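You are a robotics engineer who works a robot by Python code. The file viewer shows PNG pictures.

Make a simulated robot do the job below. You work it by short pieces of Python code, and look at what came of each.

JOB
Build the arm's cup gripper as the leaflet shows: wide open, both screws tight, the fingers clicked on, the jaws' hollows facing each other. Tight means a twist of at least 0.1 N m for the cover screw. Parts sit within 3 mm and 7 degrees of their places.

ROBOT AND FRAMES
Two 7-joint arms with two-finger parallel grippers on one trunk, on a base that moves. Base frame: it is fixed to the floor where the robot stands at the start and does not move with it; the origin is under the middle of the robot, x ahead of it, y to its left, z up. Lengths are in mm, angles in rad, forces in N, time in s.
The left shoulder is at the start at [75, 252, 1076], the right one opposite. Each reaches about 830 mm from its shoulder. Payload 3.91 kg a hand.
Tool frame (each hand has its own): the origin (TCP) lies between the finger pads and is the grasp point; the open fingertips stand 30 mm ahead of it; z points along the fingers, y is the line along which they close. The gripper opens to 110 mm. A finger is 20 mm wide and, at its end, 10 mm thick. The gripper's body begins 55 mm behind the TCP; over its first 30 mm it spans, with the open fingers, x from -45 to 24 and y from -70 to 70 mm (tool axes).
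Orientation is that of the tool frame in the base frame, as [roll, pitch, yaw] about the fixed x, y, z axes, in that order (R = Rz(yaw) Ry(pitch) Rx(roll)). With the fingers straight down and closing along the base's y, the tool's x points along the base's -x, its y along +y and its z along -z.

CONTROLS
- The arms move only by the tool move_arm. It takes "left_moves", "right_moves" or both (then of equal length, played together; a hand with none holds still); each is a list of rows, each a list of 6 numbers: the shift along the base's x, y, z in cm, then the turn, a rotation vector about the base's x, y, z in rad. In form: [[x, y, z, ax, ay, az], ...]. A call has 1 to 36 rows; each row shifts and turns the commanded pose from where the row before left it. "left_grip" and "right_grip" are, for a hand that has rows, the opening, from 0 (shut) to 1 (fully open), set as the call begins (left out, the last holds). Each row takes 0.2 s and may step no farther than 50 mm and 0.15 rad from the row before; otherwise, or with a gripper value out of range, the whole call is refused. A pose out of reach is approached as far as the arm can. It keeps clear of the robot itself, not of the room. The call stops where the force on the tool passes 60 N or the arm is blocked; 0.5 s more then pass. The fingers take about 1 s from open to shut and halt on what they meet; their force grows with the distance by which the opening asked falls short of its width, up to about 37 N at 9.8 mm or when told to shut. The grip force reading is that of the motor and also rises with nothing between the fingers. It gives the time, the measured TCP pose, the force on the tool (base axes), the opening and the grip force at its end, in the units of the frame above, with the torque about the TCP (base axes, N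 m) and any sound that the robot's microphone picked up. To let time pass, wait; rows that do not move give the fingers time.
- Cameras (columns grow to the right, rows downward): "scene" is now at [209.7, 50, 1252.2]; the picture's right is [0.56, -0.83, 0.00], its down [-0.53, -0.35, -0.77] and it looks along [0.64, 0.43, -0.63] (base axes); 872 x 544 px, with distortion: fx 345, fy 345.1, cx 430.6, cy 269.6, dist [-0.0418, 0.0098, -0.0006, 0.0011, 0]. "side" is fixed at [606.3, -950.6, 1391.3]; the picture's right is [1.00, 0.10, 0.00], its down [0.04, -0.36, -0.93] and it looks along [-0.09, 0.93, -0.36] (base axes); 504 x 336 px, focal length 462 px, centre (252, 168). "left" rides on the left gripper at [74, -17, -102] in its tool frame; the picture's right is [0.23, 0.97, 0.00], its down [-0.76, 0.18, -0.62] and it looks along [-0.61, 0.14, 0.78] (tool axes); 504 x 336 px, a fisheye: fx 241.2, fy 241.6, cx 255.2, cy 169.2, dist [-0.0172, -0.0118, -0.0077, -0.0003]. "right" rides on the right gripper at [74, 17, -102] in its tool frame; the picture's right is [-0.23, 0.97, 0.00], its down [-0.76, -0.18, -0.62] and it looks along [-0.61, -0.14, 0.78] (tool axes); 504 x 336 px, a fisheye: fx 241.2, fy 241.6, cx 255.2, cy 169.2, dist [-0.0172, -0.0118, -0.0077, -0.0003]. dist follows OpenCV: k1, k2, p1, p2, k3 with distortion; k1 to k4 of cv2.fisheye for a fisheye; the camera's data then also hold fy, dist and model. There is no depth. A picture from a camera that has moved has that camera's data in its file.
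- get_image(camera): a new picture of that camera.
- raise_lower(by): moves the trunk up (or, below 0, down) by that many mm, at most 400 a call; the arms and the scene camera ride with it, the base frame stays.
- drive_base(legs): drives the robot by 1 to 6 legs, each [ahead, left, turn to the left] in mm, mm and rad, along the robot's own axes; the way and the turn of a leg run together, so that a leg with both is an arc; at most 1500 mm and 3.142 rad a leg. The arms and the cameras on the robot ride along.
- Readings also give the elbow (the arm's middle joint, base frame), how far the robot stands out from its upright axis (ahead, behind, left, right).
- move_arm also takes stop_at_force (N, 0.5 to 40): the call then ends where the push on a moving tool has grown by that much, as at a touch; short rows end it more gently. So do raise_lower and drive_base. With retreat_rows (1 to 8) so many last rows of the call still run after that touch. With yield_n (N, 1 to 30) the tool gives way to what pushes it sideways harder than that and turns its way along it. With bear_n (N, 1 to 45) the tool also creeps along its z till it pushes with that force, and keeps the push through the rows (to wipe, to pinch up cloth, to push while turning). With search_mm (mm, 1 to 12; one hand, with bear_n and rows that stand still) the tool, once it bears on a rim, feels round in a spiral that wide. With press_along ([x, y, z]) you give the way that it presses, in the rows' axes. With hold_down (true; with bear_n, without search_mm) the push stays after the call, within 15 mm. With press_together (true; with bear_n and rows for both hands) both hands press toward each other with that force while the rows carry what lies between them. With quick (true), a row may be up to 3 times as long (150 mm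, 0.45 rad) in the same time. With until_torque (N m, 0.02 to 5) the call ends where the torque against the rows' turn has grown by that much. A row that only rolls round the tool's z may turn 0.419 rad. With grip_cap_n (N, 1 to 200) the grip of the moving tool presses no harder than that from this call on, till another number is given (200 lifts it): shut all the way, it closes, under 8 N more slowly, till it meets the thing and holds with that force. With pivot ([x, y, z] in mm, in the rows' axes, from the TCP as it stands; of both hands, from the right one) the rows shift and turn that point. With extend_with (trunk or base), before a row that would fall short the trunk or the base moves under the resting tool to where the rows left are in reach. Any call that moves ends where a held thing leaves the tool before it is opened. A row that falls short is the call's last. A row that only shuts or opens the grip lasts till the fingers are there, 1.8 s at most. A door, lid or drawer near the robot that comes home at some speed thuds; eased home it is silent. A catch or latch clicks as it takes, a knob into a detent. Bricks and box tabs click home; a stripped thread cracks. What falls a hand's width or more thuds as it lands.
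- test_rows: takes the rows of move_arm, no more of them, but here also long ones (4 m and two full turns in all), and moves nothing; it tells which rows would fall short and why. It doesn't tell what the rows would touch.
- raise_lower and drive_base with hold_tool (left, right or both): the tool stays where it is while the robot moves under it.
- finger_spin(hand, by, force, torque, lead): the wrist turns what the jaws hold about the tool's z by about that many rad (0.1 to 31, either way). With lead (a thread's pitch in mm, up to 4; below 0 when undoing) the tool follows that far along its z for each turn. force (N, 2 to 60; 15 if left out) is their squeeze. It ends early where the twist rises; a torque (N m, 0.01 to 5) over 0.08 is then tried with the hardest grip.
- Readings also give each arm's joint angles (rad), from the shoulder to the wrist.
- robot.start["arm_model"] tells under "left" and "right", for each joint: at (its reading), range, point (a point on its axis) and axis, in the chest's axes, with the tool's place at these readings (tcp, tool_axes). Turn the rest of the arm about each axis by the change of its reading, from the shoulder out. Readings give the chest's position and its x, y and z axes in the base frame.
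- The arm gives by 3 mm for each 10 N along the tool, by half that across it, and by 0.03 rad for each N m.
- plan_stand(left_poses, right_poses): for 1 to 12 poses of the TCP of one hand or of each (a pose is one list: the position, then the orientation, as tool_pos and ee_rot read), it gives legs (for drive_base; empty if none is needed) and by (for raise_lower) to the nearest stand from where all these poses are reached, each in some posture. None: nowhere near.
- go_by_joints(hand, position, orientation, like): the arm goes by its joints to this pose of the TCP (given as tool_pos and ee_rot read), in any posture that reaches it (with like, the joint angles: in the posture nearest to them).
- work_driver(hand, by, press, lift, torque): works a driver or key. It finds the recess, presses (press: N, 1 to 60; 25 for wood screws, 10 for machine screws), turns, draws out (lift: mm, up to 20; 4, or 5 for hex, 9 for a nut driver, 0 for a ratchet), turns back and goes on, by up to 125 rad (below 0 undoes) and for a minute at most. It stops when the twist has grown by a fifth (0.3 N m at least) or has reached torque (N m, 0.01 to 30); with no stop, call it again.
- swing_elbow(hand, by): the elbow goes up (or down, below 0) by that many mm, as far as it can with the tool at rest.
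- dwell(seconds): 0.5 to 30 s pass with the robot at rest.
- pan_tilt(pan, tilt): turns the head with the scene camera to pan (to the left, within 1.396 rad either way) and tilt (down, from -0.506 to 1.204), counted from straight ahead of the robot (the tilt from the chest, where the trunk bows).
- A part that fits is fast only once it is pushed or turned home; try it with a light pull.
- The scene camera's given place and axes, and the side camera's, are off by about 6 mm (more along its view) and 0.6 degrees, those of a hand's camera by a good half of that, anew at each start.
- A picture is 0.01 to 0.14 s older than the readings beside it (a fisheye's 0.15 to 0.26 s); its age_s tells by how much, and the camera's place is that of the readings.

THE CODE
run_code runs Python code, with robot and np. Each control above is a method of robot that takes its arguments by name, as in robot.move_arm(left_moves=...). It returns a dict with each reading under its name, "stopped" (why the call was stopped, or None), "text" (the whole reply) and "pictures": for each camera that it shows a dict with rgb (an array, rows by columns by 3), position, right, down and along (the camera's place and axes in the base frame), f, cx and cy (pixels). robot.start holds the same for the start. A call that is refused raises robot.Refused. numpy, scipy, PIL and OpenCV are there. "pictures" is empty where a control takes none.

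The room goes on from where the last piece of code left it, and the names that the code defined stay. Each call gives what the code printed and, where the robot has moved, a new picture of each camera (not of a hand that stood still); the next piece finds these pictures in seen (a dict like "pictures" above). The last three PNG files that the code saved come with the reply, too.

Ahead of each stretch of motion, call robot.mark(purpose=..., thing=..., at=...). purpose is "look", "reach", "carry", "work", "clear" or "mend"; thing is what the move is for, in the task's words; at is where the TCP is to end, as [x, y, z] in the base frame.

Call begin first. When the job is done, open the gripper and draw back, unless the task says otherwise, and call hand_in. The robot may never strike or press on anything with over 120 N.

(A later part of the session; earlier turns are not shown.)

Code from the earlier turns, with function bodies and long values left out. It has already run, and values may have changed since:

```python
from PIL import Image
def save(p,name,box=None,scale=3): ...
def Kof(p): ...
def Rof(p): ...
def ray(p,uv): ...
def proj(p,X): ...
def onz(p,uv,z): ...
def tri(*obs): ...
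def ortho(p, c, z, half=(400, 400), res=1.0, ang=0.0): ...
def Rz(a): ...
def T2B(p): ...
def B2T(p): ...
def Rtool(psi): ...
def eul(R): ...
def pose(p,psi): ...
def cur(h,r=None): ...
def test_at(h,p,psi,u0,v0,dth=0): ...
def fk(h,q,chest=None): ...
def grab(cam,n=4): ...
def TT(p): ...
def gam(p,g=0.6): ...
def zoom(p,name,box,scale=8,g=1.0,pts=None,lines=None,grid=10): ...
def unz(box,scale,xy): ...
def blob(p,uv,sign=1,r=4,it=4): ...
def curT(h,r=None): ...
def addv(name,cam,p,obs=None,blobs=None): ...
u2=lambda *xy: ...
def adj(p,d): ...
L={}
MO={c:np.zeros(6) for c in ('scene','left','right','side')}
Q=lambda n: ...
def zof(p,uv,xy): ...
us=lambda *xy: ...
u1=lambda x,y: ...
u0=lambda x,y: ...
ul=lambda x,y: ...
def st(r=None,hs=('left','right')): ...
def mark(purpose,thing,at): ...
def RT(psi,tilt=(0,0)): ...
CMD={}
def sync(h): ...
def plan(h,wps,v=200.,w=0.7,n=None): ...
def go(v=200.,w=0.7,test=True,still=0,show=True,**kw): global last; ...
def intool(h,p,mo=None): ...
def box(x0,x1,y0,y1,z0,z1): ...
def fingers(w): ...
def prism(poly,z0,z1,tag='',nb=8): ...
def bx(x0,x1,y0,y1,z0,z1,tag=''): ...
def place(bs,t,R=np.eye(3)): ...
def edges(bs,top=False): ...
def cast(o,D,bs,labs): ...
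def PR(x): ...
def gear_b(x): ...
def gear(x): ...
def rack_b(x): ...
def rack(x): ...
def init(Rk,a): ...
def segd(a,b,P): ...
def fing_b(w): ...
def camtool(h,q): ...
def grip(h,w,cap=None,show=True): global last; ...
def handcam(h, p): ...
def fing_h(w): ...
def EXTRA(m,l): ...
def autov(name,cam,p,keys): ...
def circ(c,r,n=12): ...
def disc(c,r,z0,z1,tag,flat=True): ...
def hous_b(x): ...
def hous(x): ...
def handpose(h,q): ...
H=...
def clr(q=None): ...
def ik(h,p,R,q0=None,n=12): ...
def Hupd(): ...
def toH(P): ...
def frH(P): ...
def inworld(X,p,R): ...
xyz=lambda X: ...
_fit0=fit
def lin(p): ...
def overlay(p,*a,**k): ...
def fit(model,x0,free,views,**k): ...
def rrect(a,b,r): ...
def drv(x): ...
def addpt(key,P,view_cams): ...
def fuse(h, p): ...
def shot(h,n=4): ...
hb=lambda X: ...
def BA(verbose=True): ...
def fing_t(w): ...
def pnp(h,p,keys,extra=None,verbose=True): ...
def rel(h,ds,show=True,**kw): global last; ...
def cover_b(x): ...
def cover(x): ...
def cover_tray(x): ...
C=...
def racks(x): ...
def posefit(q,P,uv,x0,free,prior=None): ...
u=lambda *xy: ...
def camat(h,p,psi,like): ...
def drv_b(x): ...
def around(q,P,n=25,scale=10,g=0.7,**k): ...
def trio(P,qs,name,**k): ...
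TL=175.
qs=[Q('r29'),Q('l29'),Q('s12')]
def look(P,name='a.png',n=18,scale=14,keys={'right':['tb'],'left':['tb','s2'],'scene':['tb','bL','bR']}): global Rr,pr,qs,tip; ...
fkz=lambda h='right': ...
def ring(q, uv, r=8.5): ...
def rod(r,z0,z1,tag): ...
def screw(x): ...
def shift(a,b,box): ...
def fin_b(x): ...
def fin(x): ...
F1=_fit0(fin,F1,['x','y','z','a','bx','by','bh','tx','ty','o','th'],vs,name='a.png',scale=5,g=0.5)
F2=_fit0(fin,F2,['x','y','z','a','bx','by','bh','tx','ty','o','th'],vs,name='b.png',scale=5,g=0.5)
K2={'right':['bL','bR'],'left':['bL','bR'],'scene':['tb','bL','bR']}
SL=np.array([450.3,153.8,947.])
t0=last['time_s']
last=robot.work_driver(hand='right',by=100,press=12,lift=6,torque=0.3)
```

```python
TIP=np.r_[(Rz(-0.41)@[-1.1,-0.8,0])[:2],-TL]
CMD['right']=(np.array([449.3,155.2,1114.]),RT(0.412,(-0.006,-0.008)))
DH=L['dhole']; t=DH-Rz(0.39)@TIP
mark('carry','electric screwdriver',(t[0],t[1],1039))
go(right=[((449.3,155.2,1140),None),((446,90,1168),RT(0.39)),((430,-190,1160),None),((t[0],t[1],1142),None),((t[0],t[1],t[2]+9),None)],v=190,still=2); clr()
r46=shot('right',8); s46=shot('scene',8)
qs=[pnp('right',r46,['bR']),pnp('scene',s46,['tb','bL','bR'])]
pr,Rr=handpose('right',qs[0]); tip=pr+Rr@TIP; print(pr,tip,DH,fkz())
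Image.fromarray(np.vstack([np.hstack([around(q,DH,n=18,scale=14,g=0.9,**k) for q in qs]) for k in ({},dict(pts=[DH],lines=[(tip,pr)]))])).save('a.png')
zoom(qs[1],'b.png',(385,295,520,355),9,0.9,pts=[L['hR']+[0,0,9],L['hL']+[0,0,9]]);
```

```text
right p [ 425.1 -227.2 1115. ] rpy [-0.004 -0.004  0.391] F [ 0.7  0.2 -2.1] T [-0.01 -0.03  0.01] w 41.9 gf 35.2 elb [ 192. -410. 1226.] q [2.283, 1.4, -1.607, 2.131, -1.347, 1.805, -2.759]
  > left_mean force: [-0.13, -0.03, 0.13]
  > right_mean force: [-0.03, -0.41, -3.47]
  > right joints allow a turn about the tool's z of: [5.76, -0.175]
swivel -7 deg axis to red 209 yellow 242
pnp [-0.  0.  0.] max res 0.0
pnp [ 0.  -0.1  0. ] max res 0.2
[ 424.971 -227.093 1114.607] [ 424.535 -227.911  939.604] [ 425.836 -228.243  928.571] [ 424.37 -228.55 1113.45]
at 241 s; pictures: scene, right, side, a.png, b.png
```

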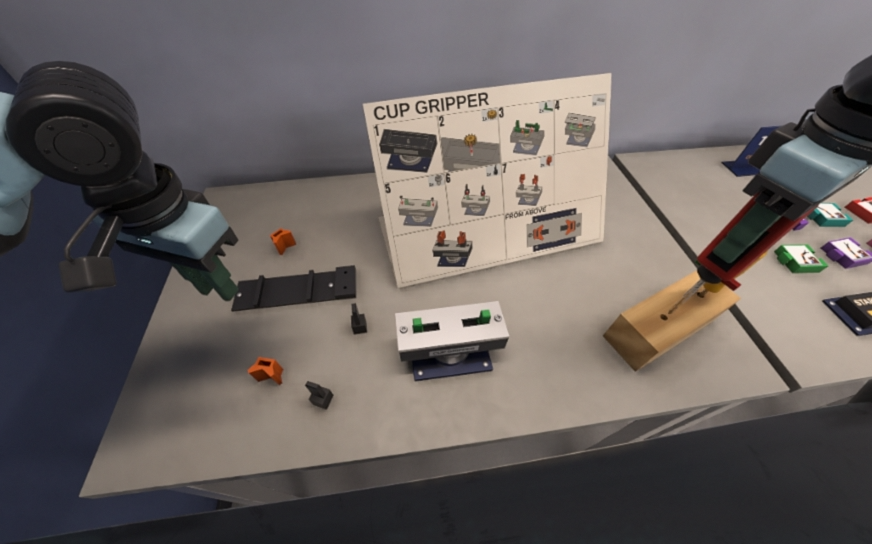

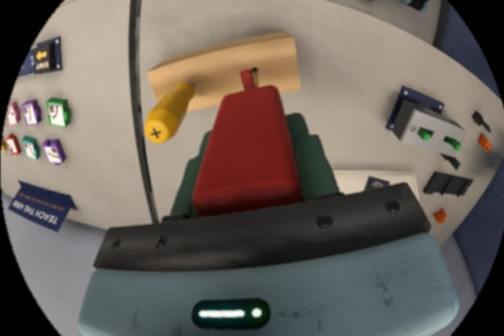

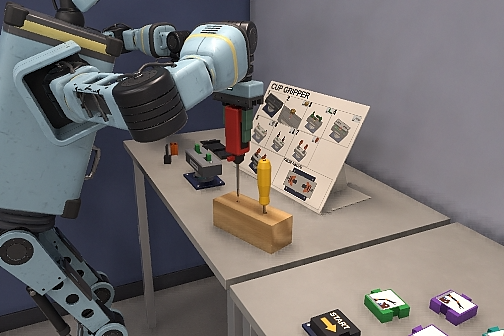

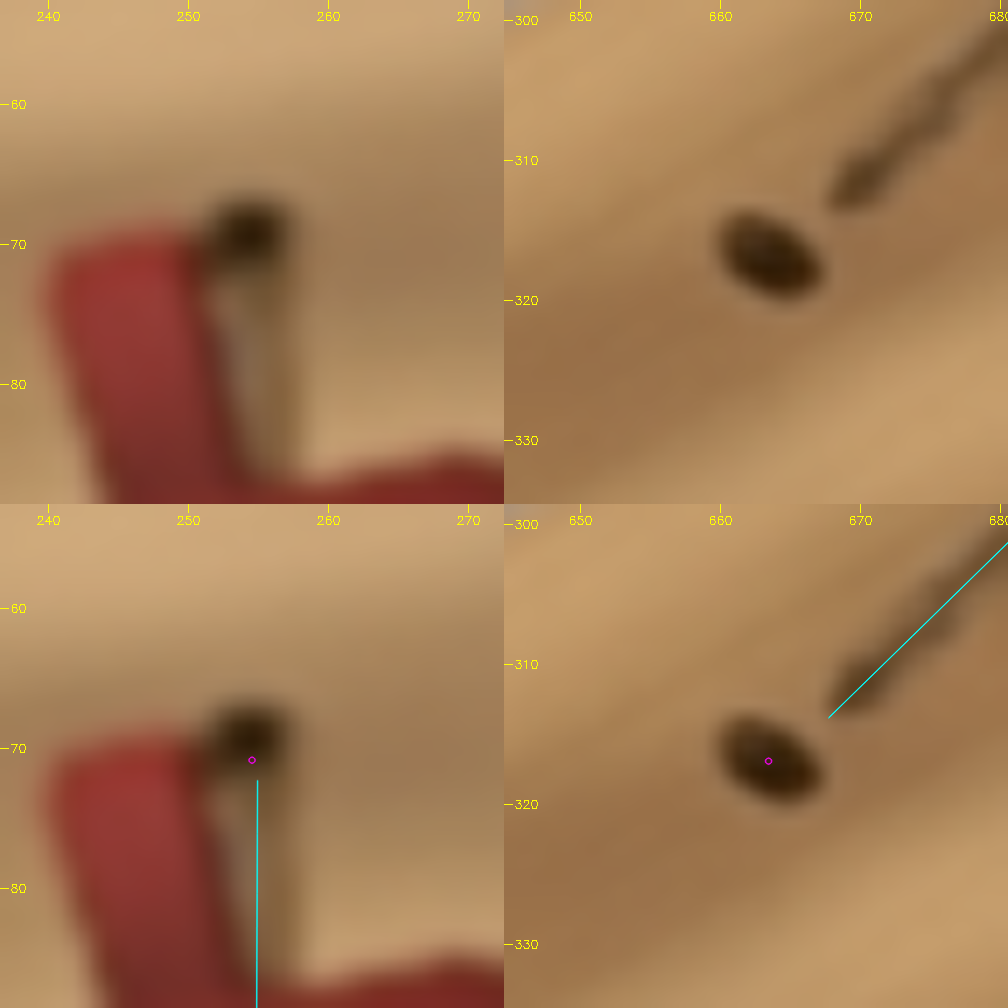

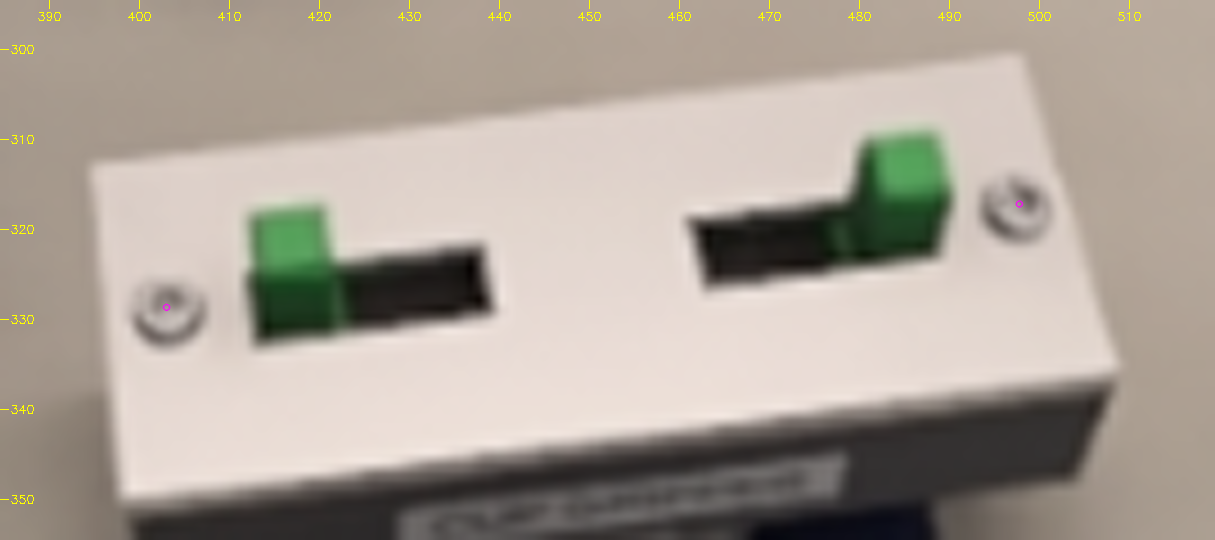

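```python
CMD['right']=(pr,CMD['right'][1])
go(right=[((pr[0]+0.5,pr[1]-0.2,1106),None),((pr[0]+0.7,pr[1]-0.3,1036.5),None)],v=28,stop_at_force=6); clr()
```

```text
STOPPED: stopped in row 15 (right hand): the force on the tool changed by as much as was asked; the commanded pose now lies on the row's line, as far along as the tool got
right p [ 427.7 -226.8 1038.6] rpy [-0.002 -0.004  0.391] F [ 0.1 -0.6 -3.3] T [-0.01  0.01  0.03] w 41.9 gf 35.5 elb [ 183. -418. 1208.] q [2.119, 1.436, -1.672, 2.18, -1.497, 1.63, -2.77]
  > right joints allow a turn about the tool's z of: [5.76, -0.175]
  > stopped in row 15 (right hand): the force on the tool changed by as much as was asked; the commanded pose now lies on the row's line, as far along as the tool got
swivel -2 deg axis to red 144 yellow 183
at 245 s; pictures: scene, right, side
```

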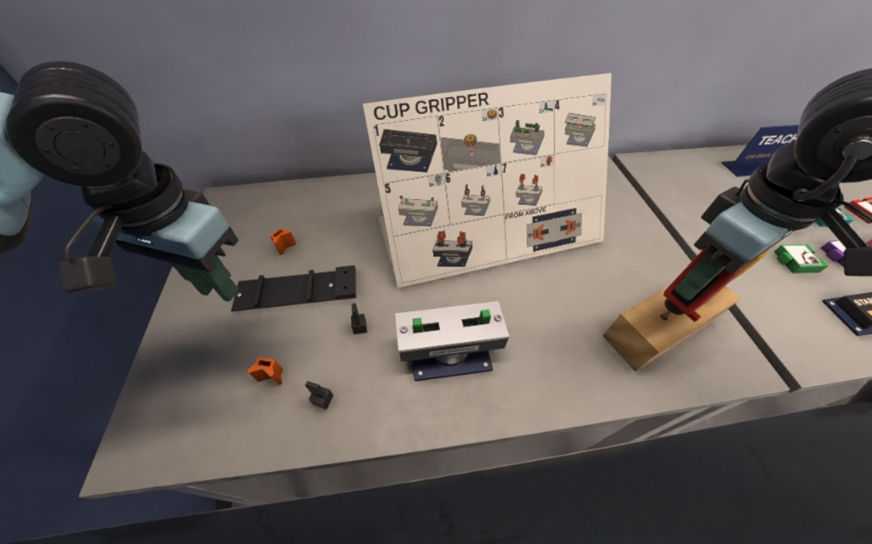

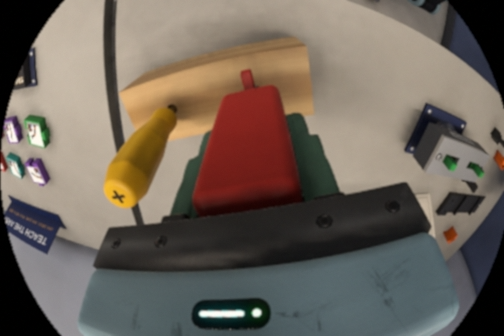

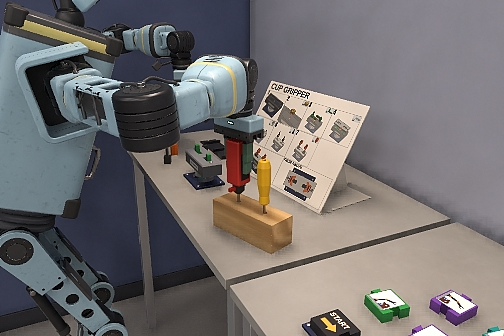

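```python
mark('clear','electric screwdriver',(426,-227,1165))
grip('right',62,show=False)
go(right=[((427,-227,1165),None)],v=170)
mark('reach','first finger',(F1['x'],F1['y'],916))
CMD['left']=(np.array([489.5,375.2,1046.]),CMD['left'][1])
go(left=[((503,255,1010),0.0),((F1['x'],F1['y'],985),F1['a']),((F1['x'],F1['y'],960),None)],v=180,still=2)
l47=shot('left',6); q=adj(l47,MO['left']); p,R=handpose('left',q); print(p,fkz('left'))
FM={**F1,'bx':11,'by':11,'bh':25,'tx':8.9,'ty':3.4,'o':0,'th':61,'z':859.8}
X=_fit0(fin,FM,['x','y','a'],[(q,.6,place(fing_h(23),p,R))],name='a.png',scale=10,g=0.5)
```

```text
right p [ 429.3 -226.2 1166.2] rpy [-0.002 -0.006  0.391] F [-0.2  0.4  0.2] T [ 0.02 -0.01 -0.01] w 61.8 gf 0.1 elb [ 208. -406. 1234.] q [2.279, 1.339, -1.454, 2.053, -1.269, 1.934, -2.74]
  > right joints allow a turn about the tool's z of: [5.76, -0.175]
left p [504.6 227.9 962.8] rpy [ 0.002 -0.004  0.067] F [-0.2  0.1 -0.3] T [ 0.02 -0.01 -0.01] w 21.8 gf 0.1 elb [ 412.  519. 1185.] q [1.894, 0.405, -1.679, 1.782, 1.522, -1.461, 1.429]
  > left_mean force: [0.0, -0.72, -0.16]
  > right_mean force: [0.46, 0.15, 0.2]
  > left joints allow a turn about the tool's z of: [4.363, -1.571]
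[504.61  227.658 962.176] [504.59 227.26 962.86]
rms 5.3 it 5  x=505.53(0.03) y=224.93(0.03) a=0.051(0.003)
at 249 s; pictures: scene, right, left, side, a.png
```

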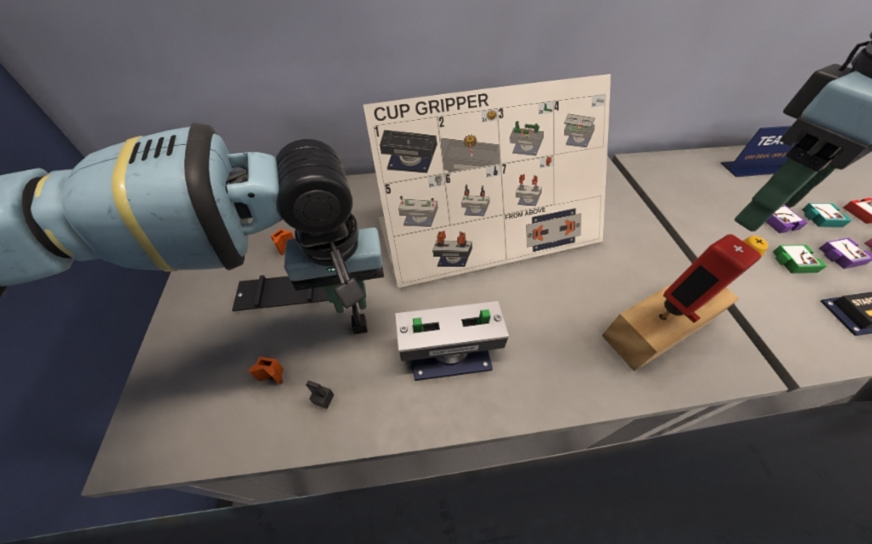

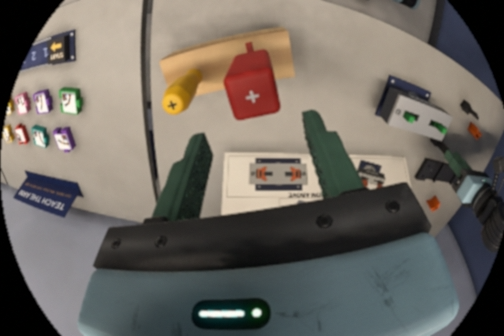

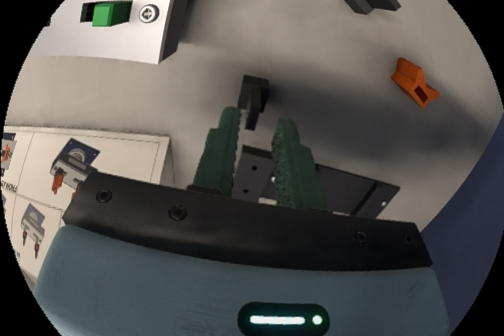

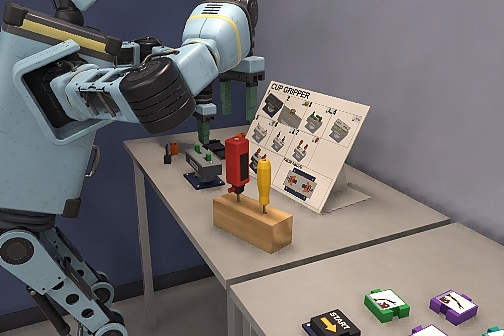

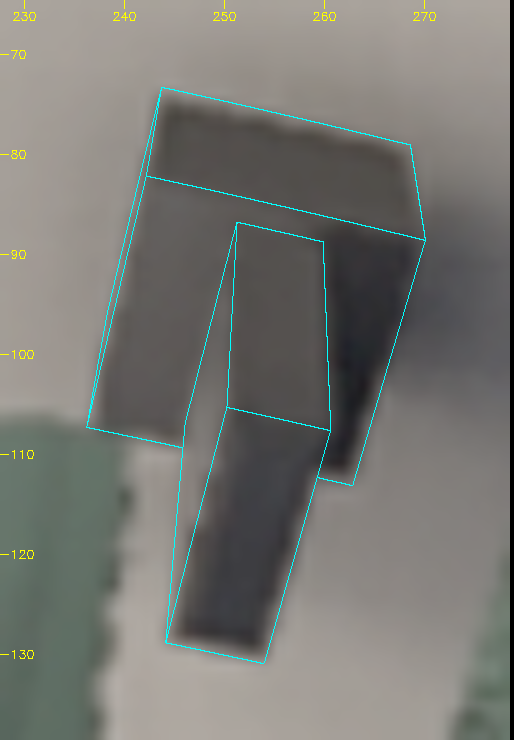

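```python
CMD['left']=(p,CMD['left'][1])
go(left=[((X['x'],X['y']+0.3,945),RT(0.055,(0,0.002))),((X['x'],X['y']+0.3,916),None)],v=90)
grip('left',0,200)
l48=shot('left',8); hc=handcam('left',l48); p48=handpose('left',adj(l48,MO['left']))[0]; print(p48,fkz('left'))
FH=_fit0(fin,{**FM,'x':0,'y':0,'z':859.8-p48[2],'a':0},['x','y','a'],[(hc,.6,fing_t(7.5))],name='a.png',scale=12,g=0.5)
PRp=frH((0,-47,0)); PLp=frH((0,47,0))
mark('carry','first finger',(PRp[0],PRp[1],994))
t=PRp-[FH['x'],FH['y'],0]
go(left=[((503,218,1000),None),((480,150,1048),0.02),((t[0],t[1]+8,1050),RT(0.006,(0.002,0.002))),((t[0],t[1],1040),None),((t[0],t[1],1024),None)],v=170,still=2)
l49=shot('left',8); q=pnp('left',l49,['bL','bR']); p,R=handpose('left',q); print(t,p,fkz('left'))
CW={**C,'x':H['x'],'y':H['y'],'z':H['z']+5.2,'a':H['a']}
def posts(x): return place([bx(-6,6,x['ya']-6,x['ya']+6,0,24.5,'p'),bx(-6,6,x['yb']-6,x['yb']+6,0,24.5,'p')],(H['x'],H['y'],H['z']),Rz(H['a']))
overlay(q,cover(CW)+posts(dict(ya=47,yb=-47))+fin(inworld(FH,p,R)),(200,30,390,160),7,0.6,'b.png');
```

```text
left p [507.  223.6 914.9] rpy [-0.    -0.006  0.058] F [-1.1  0.8  1.9] T [0.01 0.01 0.01] w 21.8 gf 0.1 elb [ 412.  512. 1165.] q [1.831, 0.379, -1.738, 1.738, 1.45, -1.388, 1.421]
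  > left joints allow a turn about the tool's z of: [4.363, -1.571]
left p [506.9 223.5 915.2] rpy [-0.    -0.006  0.058] F [0.4 0.2 0.6] T [-0.02 -0.03 -0.03] w 6.1 gf 36.6 elb [ 415.  511. 1165.] q [1.833, 0.379, -1.738, 1.738, 1.45, -1.389, 1.421]
  > left_mean force: [-0.08, 0.18, 0.29]
  > right_mean force: [0.02, -0.05, 0.29]
  > left joints allow a turn about the tool's z of: [4.363, -1.571]
[506.562 223.51  915.272] [506.86 224.1  914.55]
rms 1.7 it 4  x=0.43(0.02) y=0.03(0.04) a=0.010(0.003)
left p [ 451.9   37.8 1023.3] rpy [ 0.001 -0.007  0.012] F [ 0.3 -0.2 -0.1] T [-0.03  0.02  0.02] w 6.1 gf 37.0 elb [ 425.  346. 1220.] q [2.004, -0.124, -1.607, 1.477, 1.651, -1.532, 1.593]
  > left_mean force: [-0.06, 0.35, -0.27]
  > right_mean force: [0.3, -0.21, 0.19]
  > left joints allow a turn about the tool's z of: [4.538, -1.396]
pnp [ 0.2 -0.1 -0.5] max res 0.4
[450.342  39.904 932.644] [ 450.98    38.787 1023.066] [ 451.06   38.33 1022.65]
at 254 s; pictures: scene, left, side, a.png, b.png
```

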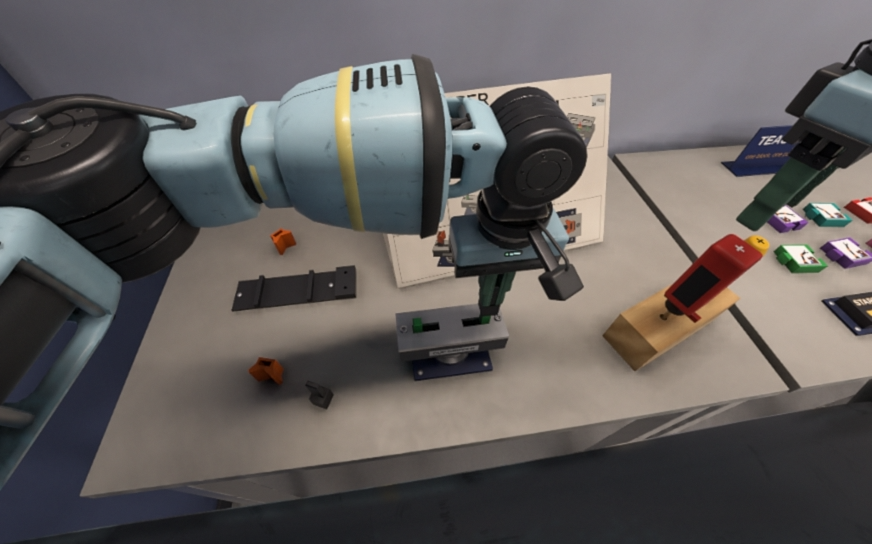

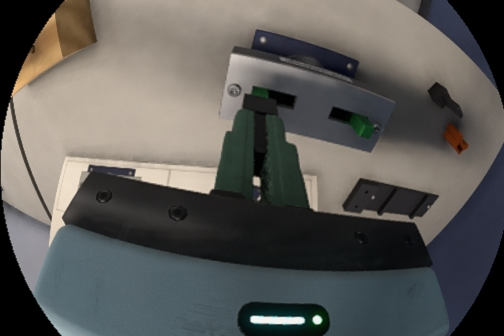

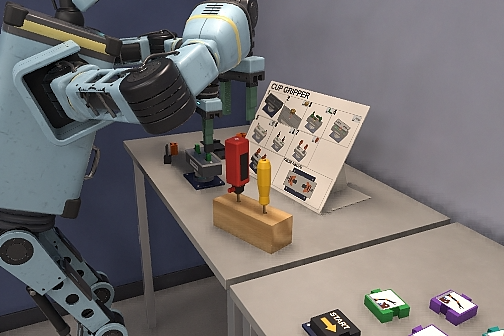

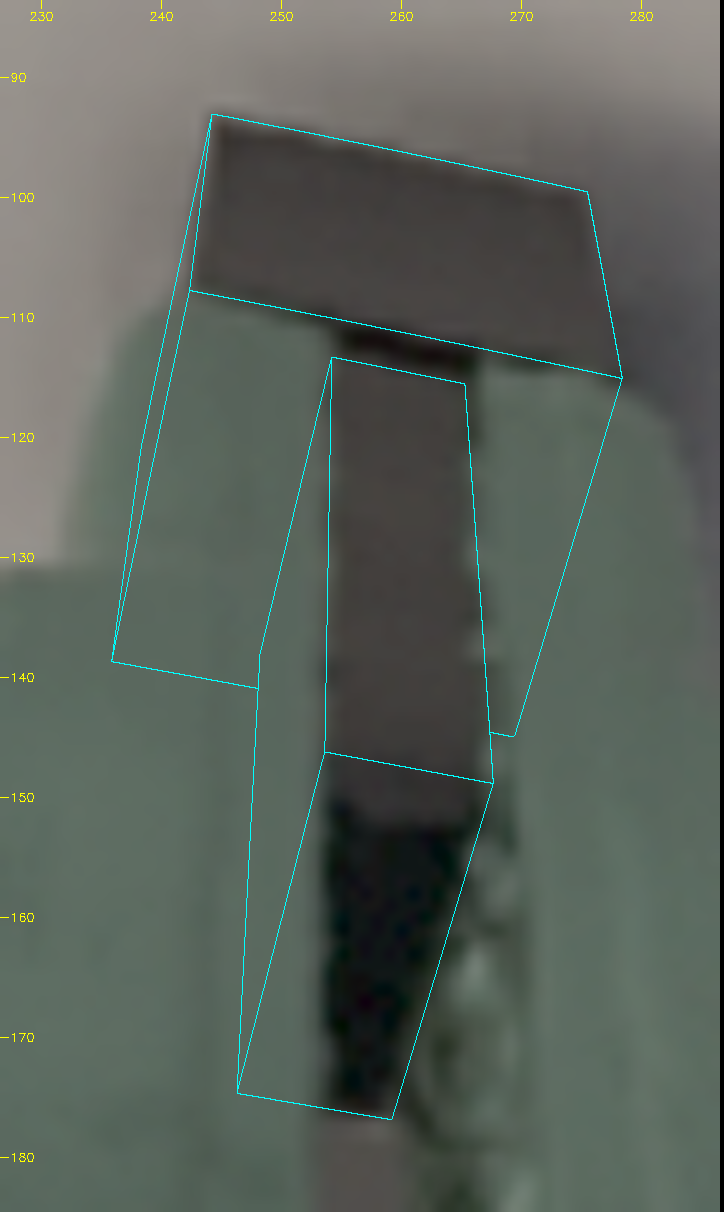

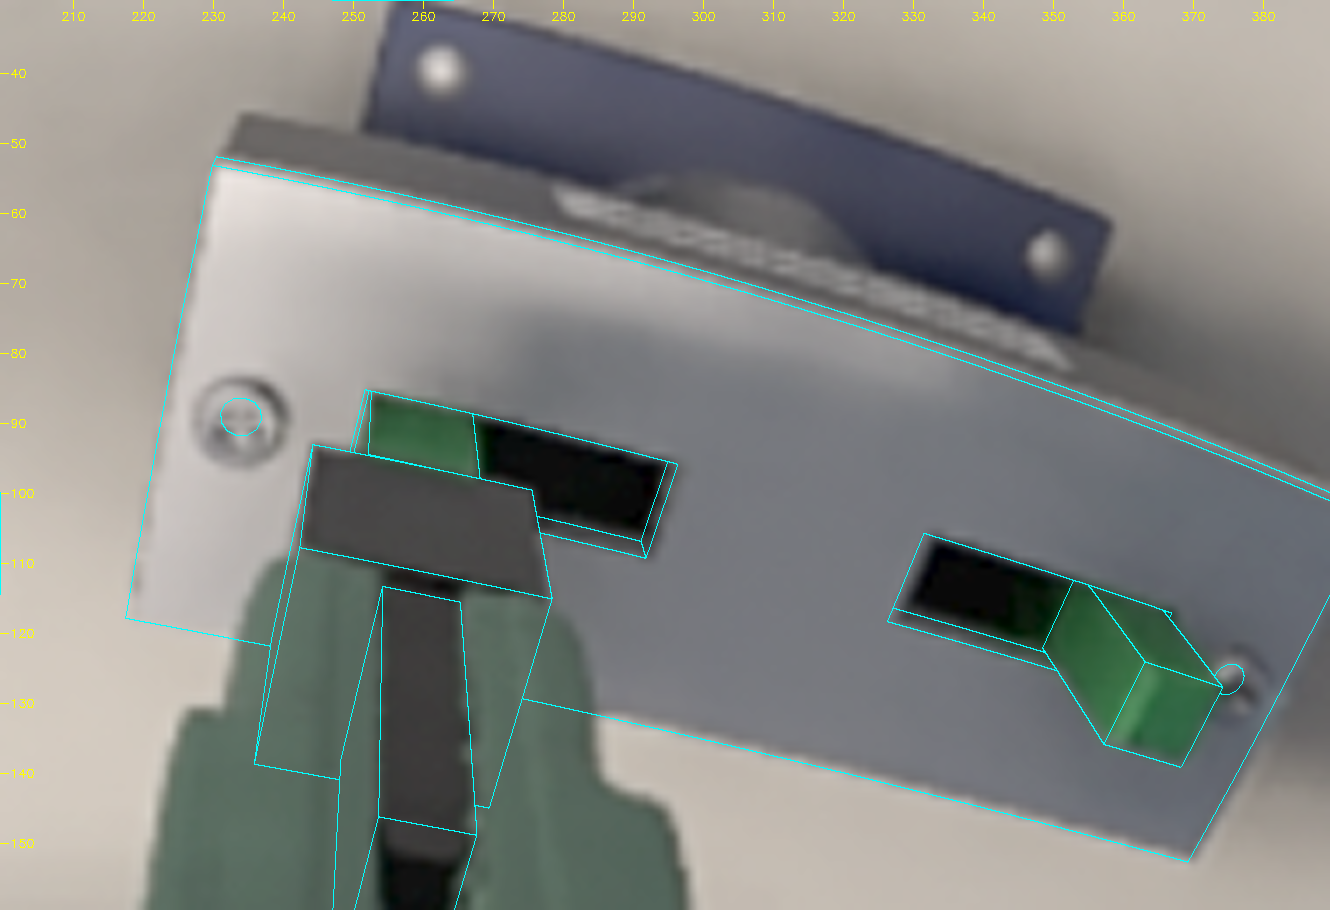

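```python
print(toH(xyz(inworld(FH,p,R))))
CMD['left']=(p,CMD['left'][1])
go(left=[((p[0]-0.5,p[1]+1.1,1016),RT(-0.001,(0.002,0.007))),((p[0]-0.5,p[1]+1.1,992),None)],v=20,stop_at_force=7)
l50=shot('left',8); q=pnp('left',l50,['bL','bR']); p,R=handpose('left',q); print(p,fkz('left'),toH(xyz(inworld(FH,p,R))))
overlay(q,cover(CW)+posts(dict(ya=47,yb=-47))+fin(inworld(FH,p,R)),(200,50,330,160),8,0.6,'b.png');
zoom(shot('side',8),'a.png',(180,135,230,175),16,0.7);
```

```text
[  1.051 -48.083  34.955]
STOPPED: stopped in row 9 (left hand): the force on the tool changed by as much as was asked; the commanded pose now lies on the row's line, as far along as the tool got
left p [448.9  39.8 996.7] rpy [0.004 0.003 0.005] F [-0.   0.7  1. ] T [-0.01 -0.   -0.02] w 6.1 gf 36.8 elb [ 424.  347. 1206.] q [1.957, -0.124, -1.639, 1.478, 1.614, -1.504, 1.587]
  > left joints allow a turn about the tool's z of: [4.538, -1.396]
  > heard: snap
  > stopped in row 9 (left hand): the force on the tool changed by as much as was asked; the commanded pose now lies on the row's line, as far along as the tool got
pnp [-0.4  0.1  0.2] max res 0.3
[449.802  39.404 996.087] [450.38  39.53 995.52] [ -0.63  -47.301   7.971]
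at 256 s; pictures: scene, left, side, b.png, a.png
```

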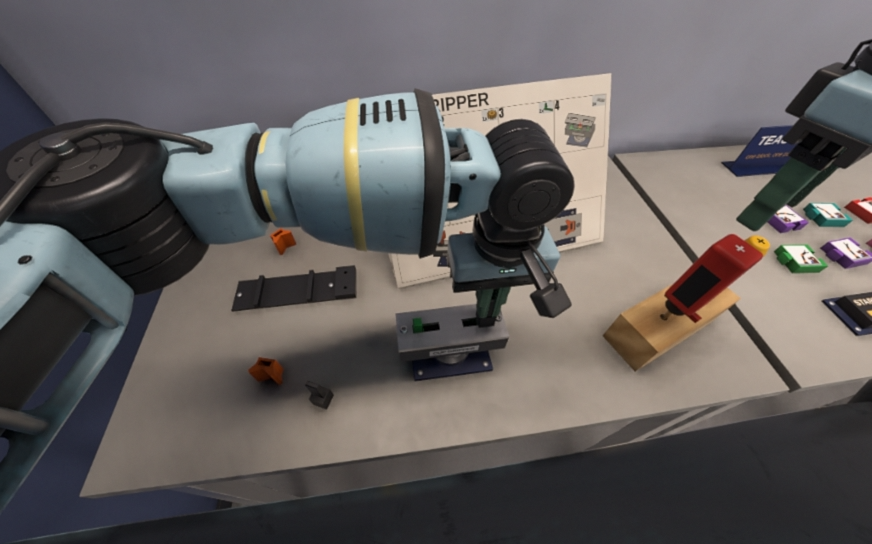

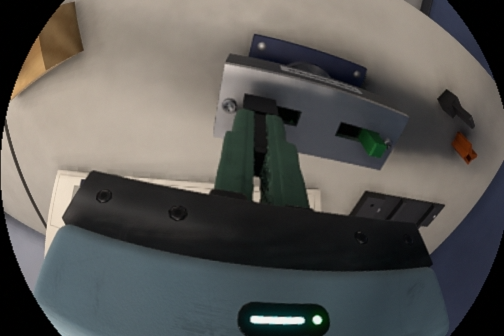

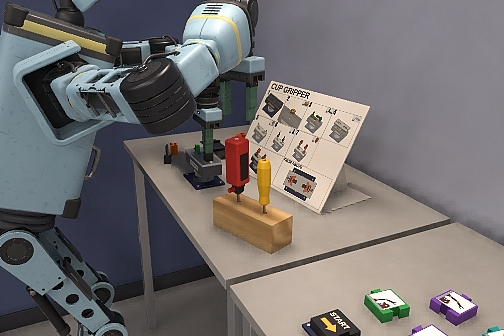

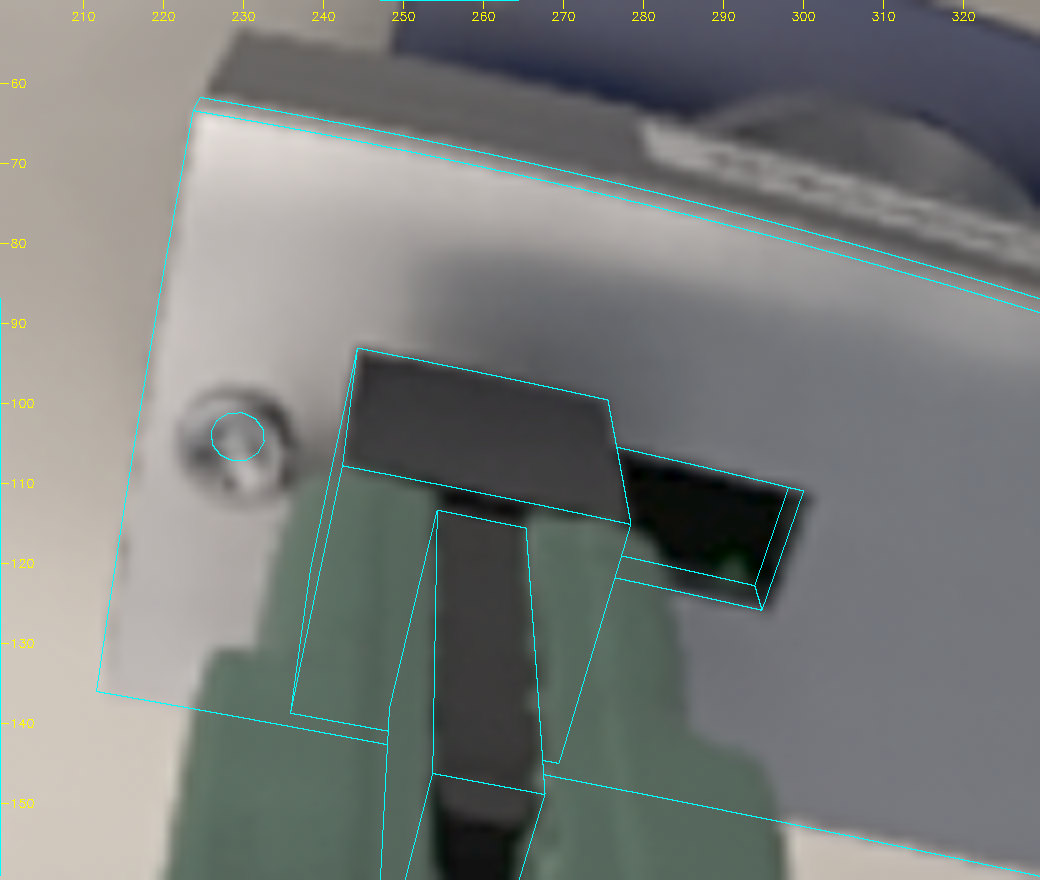

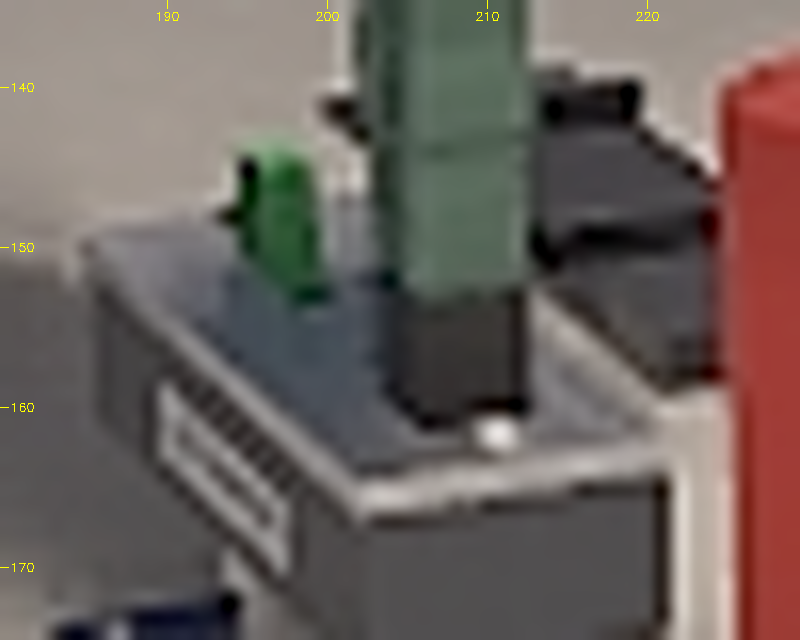

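```python
mark('work','first finger',(p[0],p[1],994))
rel('left',[(0,0,0)]*5,bear_n=16); print(fkz('left'))
l51=shot('left',6); q=pnp('left',l51,['bL','bR']); p,R=handpose('left',q)
FH2=_fit0(fin,FH,['z'],[(handcam('left',l51),.6,fing_t(7.5))]); print(p,toH(xyz(inworld(FH2,p,R))))
```

```text
left p [448.7  39.7 996.5] rpy [ 0.002 -0.003  0.005] F [ 0.3  1.5 15.7] T [ 0.11 -0.08  0.02] w 6.1 gf 37.3 elb [ 423.  348. 1203.] q [1.953, -0.126, -1.639, 1.478, 1.607, -1.504, 1.588]
  > left_mean force: [-1.24, 0.62, 14.2]
  > right_mean force: [-0.2, 0.36, -0.09]
  > left joints allow a turn about the tool's z of: [4.538, -1.396]
[450.45  38.93 996.49]
pnp [-0.3 -0.1  0.1] max res 0.1
rms 5.8 it 4  z=-55.48(0.07)
[449.376  39.331 996.004] [ -0.764 -47.42    7.884]
at 258 s; pictures: scene, side
```

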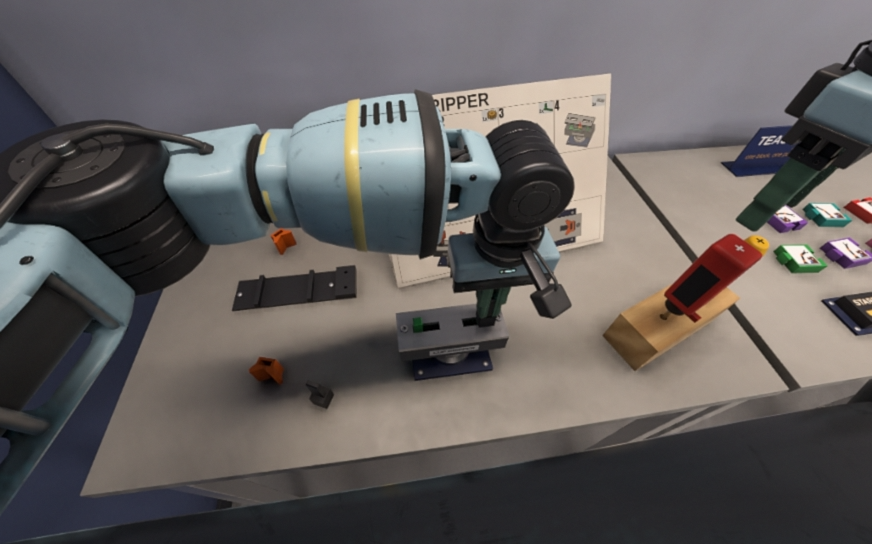

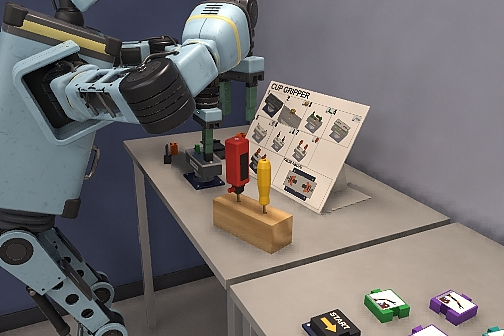

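```python
def pull(F=2.0,first=4.5):
    rel('left',[(0,0,first/2),(0,0,first/2)]+[(0,0,0)]*2,show=False)
    for i in range(5):
        f=last['left_mean force'][2]; print('Fz',f,last['left_contact_force'][2],'z',curT('left')[0][2].round(1),fkz('left')[2],[l for l in last['text'].splitlines() if 'heard' in l])
        if (f+last['left_contact_force'][2])/2<-F: return True
        rel('left',[(0,0,max(0.8,min(0.3*(f+3),2.5)))]+[(0,0,0)]*2,show=False)
    return False
print(pull())
```

```text
Fz 4.77 3.3 z 996.7 996.42 []
Fz 0.51 -0.7 z 996.8 996.31 []
Fz -2.3 -1.3 z 997.2 996.7 []
Fz -3.29 -4.0 z 997.2 996.67 []
True
at 261 s; pictures: scene, side
```

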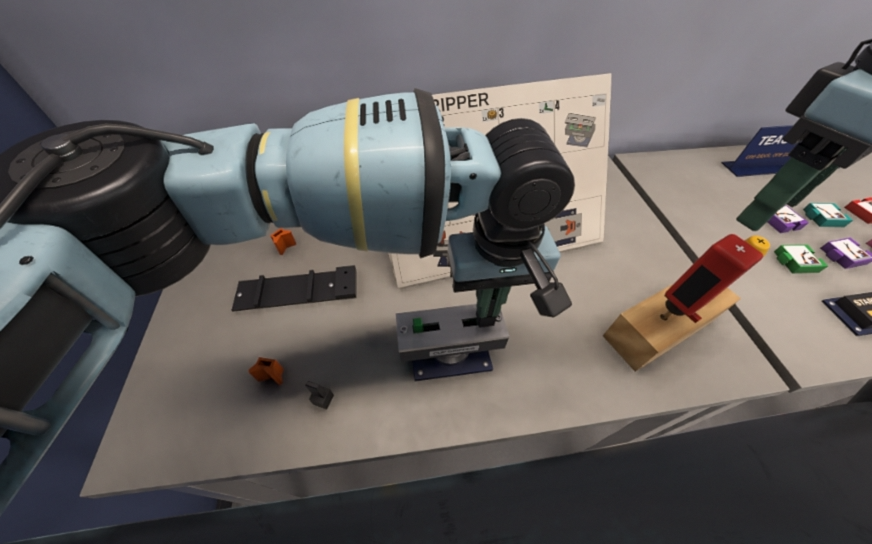

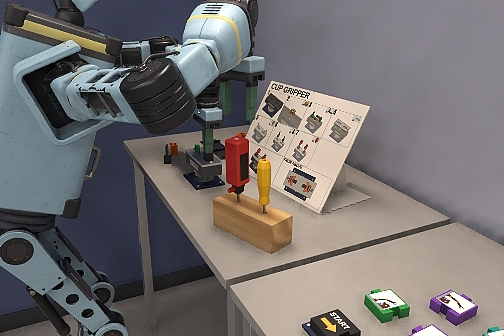

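```python
mark('clear','first finger',(449.6,39.6,1045))
rel('left',[(0,0,-1.2)],show=False)
grip('left',22,show=False)
CMD['left']=(np.array([449.7,39.3,996.7]),RT(0.003,(0.003,0.003)))
mark('reach','second finger',(F2['x'],F2['y'],916))
go(left=[((449.7,39.5,1043),None),((425,180,1035),RT(0.65)),((F2['x'],F2['y'],990),RT(1.143)),((F2['x'],F2['y'],960),None)],v=180,still=2)
l52=shot('left',6); q=adj(l52,MO['left']); p,R=handpose('left',q); print(p,fkz('left'))
X=_fit0(fin,{**FM,'x':F2['x'],'y':F2['y'],'a':F2['a']},['x','y','a'],[(q,.6,place(fing_h(23),p,R))],name='a.png',scale=10,g=0.5)
zoom(shot('scene'),'b.png',(385,275,520,365),9,0.8);
```

```text
left p [394.5 282.2 960.7] rpy [-0.004 -0.002  1.143] F [0.2 0.7 0.8] T [ 0.   -0.01  0.05] w 22.2 gf 0.1 elb [ 381.  587. 1192.] q [1.922, 0.625, -1.738, 2.26, 1.463, -1.442, 2.766]
  > left_mean force: [-0.23, -0.41, -0.43]
  > right_mean force: [0.09, 0.17, 0.4]
  > left joints allow a turn about the tool's z of: [5.76, -0.175]
[394.721 281.967 959.701] [394.84 281.57 959.99]
rms 3.7 it 4  x=394.36(0.03) y=280.16(0.03) a=1.125(0.003)
at 265 s; pictures: scene, left, side, a.png, b.png
```

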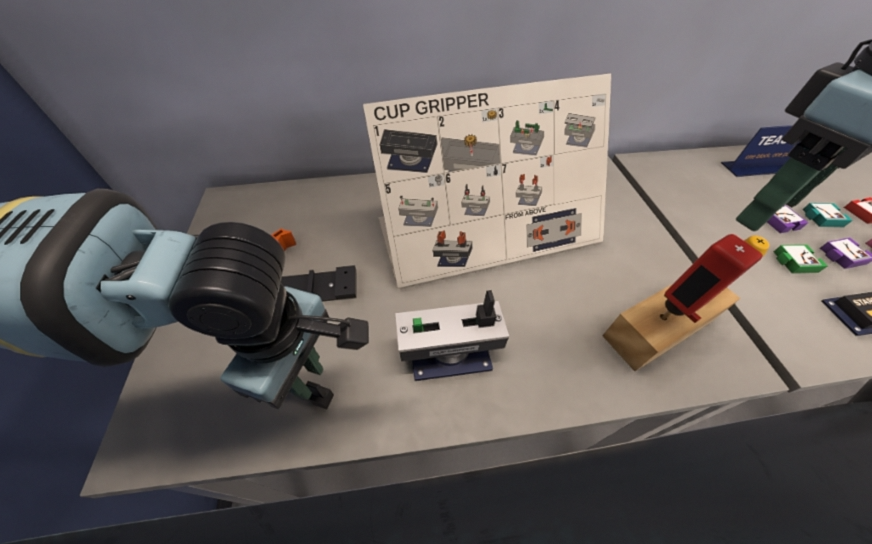

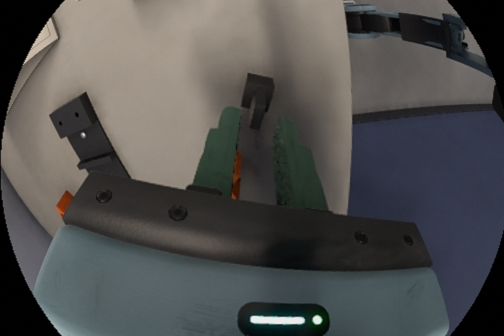

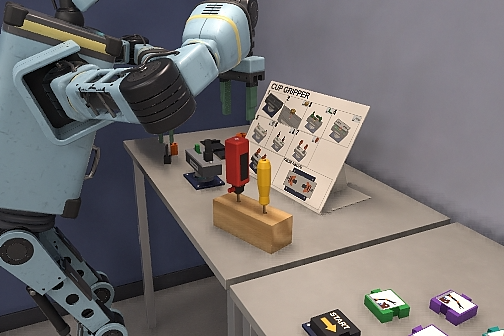

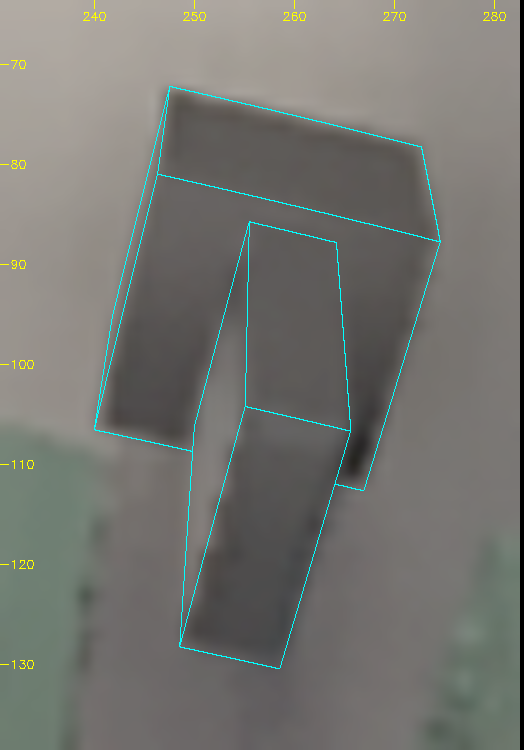

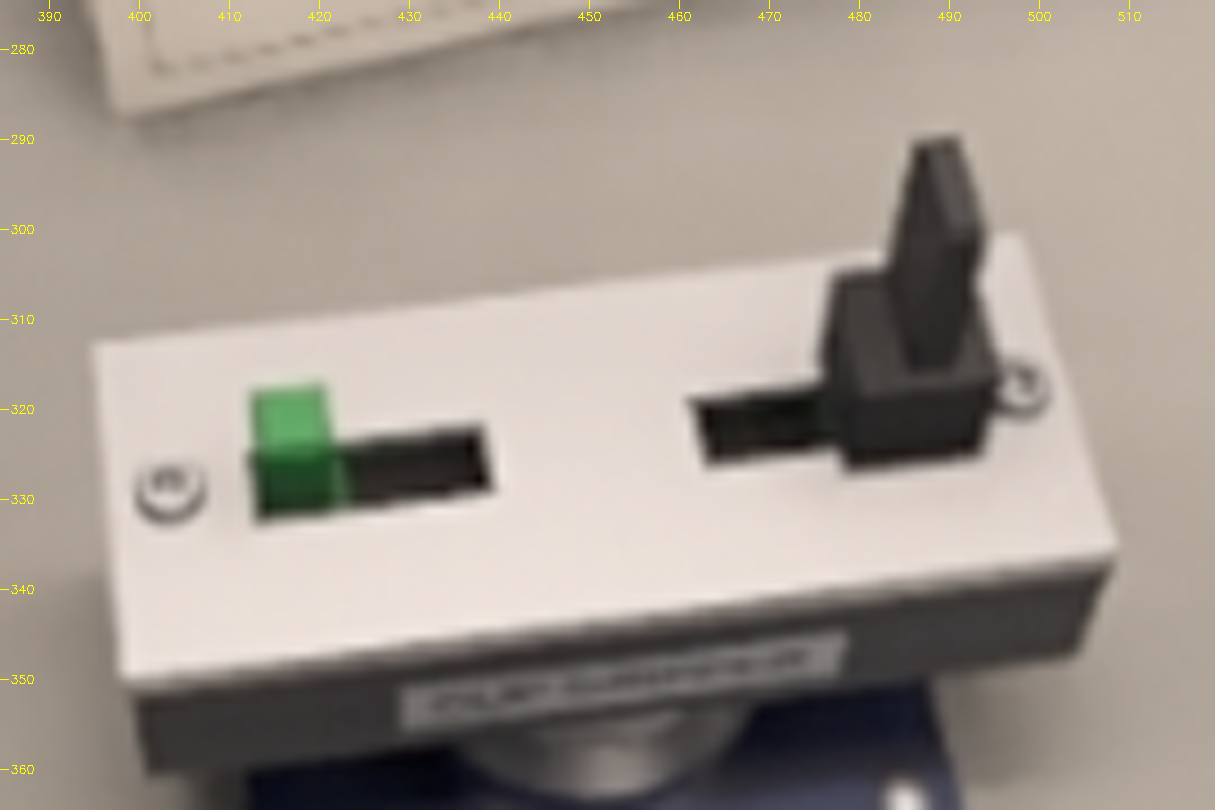

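```python
CMD['left']=(p,CMD['left'][1])
go(left=[((X['x'],X['y']+0.5,945),RT(1.135)),((X['x'],X['y']+0.5,916.3),None)],v=90)
grip('left',0,200)
l53=shot('left',8); hc=handcam('left',l53); p53=handpose('left',adj(l53,MO['left']))[0]; print(p53,fkz('left'))
FH=_fit0(fin,{**FM,'x':0,'y':0,'z':859.8-p53[2],'a':0},['x','y','a'],[(hc,.6,fing_t(7.5))],name='a.png',scale=8,g=0.5)
mark('carry','second finger',(PLp[0],PLp[1],996))
CMD['left']=((p53+CMD['left'][0])/2,CMD['left'][1])
t=PLp-[FH['x'],FH['y'],0]
go(left=[((398,270,985),1.0),((435,180,1045),0.3),((t[0],t[1]+2,1048),RT(0.003,(0.002,0.002))),((t[0],t[1],1040),None),((t[0],t[1],1024),None)],v=170,still=2)
l54=shot('left',8); q=pnp('left',l54,['bL','bR']); p,R=handpose('left',q); print(t,p,fkz('left'),toH(xyz(inworld(FH,p,R))))
overlay(q,cover(CW)+posts(dict(ya=47,yb=-47))+fin(inworld(FH,p,R)),(130,30,320,160),7,0.6,'b.png');
```

```text
left p [393.5 279.4 916.1] rpy [-0.004 -0.002  1.131] F [ 0.2  0.6 -0.6] T [-0.02  0.01  0.  ] w 22.2 gf 0.0 elb [ 384.  582. 1165.] q [1.834, 0.607, -1.796, 2.227, 1.342, -1.4, 2.763]
  > left joints allow a turn about the tool's z of: [5.76, -0.175]
left p [393.5 279.6 915.8] rpy [-0.004 -0.002  1.131] F [-0.3  0.2  0.5] T [0.02 0.01 0.02] w 6.1 gf 37.3 elb [ 384.  582. 1165.] q [1.834, 0.607, -1.796, 2.227, 1.342, -1.398, 2.763]
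  > left_mean force: [-0.1, -0.15, -0.25]
  > right_mean force: [0.29, 0.0, 0.43]
  > left joints allow a turn about the tool's z of: [5.76, -0.175]
[393.546 279.895 916.186] [393.97 279.2  916.23]
rms 2.4 it 4  x=0.57(0.02) y=-0.15(0.04) a=0.004(0.003)
left p [ 449.3  132.4 1024.8] rpy [-0.004  0.004 -0.002] F [ 0.2  0.1 -0.7] T [ 0.03 -0.02  0.  ] w 6.1 gf 37.1 elb [ 430.  440. 1221.] q [1.998, 0.162, -1.597, 1.777, 1.649, -1.538, 1.595]
  > left_mean force: [0.07, 0.13, -0.8]
  > right_mean force: [-0.11, 0.05, 0.14]
  > left joints allow a turn about the tool's z of: [4.538, -1.396]
pnp [ 0.6  0.3 -0.4] max res 0.6
[449.481 134.087 932.644] [ 449.345  133.14  1025.047] [ 449.68  132.42 1025.67] [-0.392 45.967 36.016]
at 269 s; pictures: scene, left, side, a.png, b.png
```

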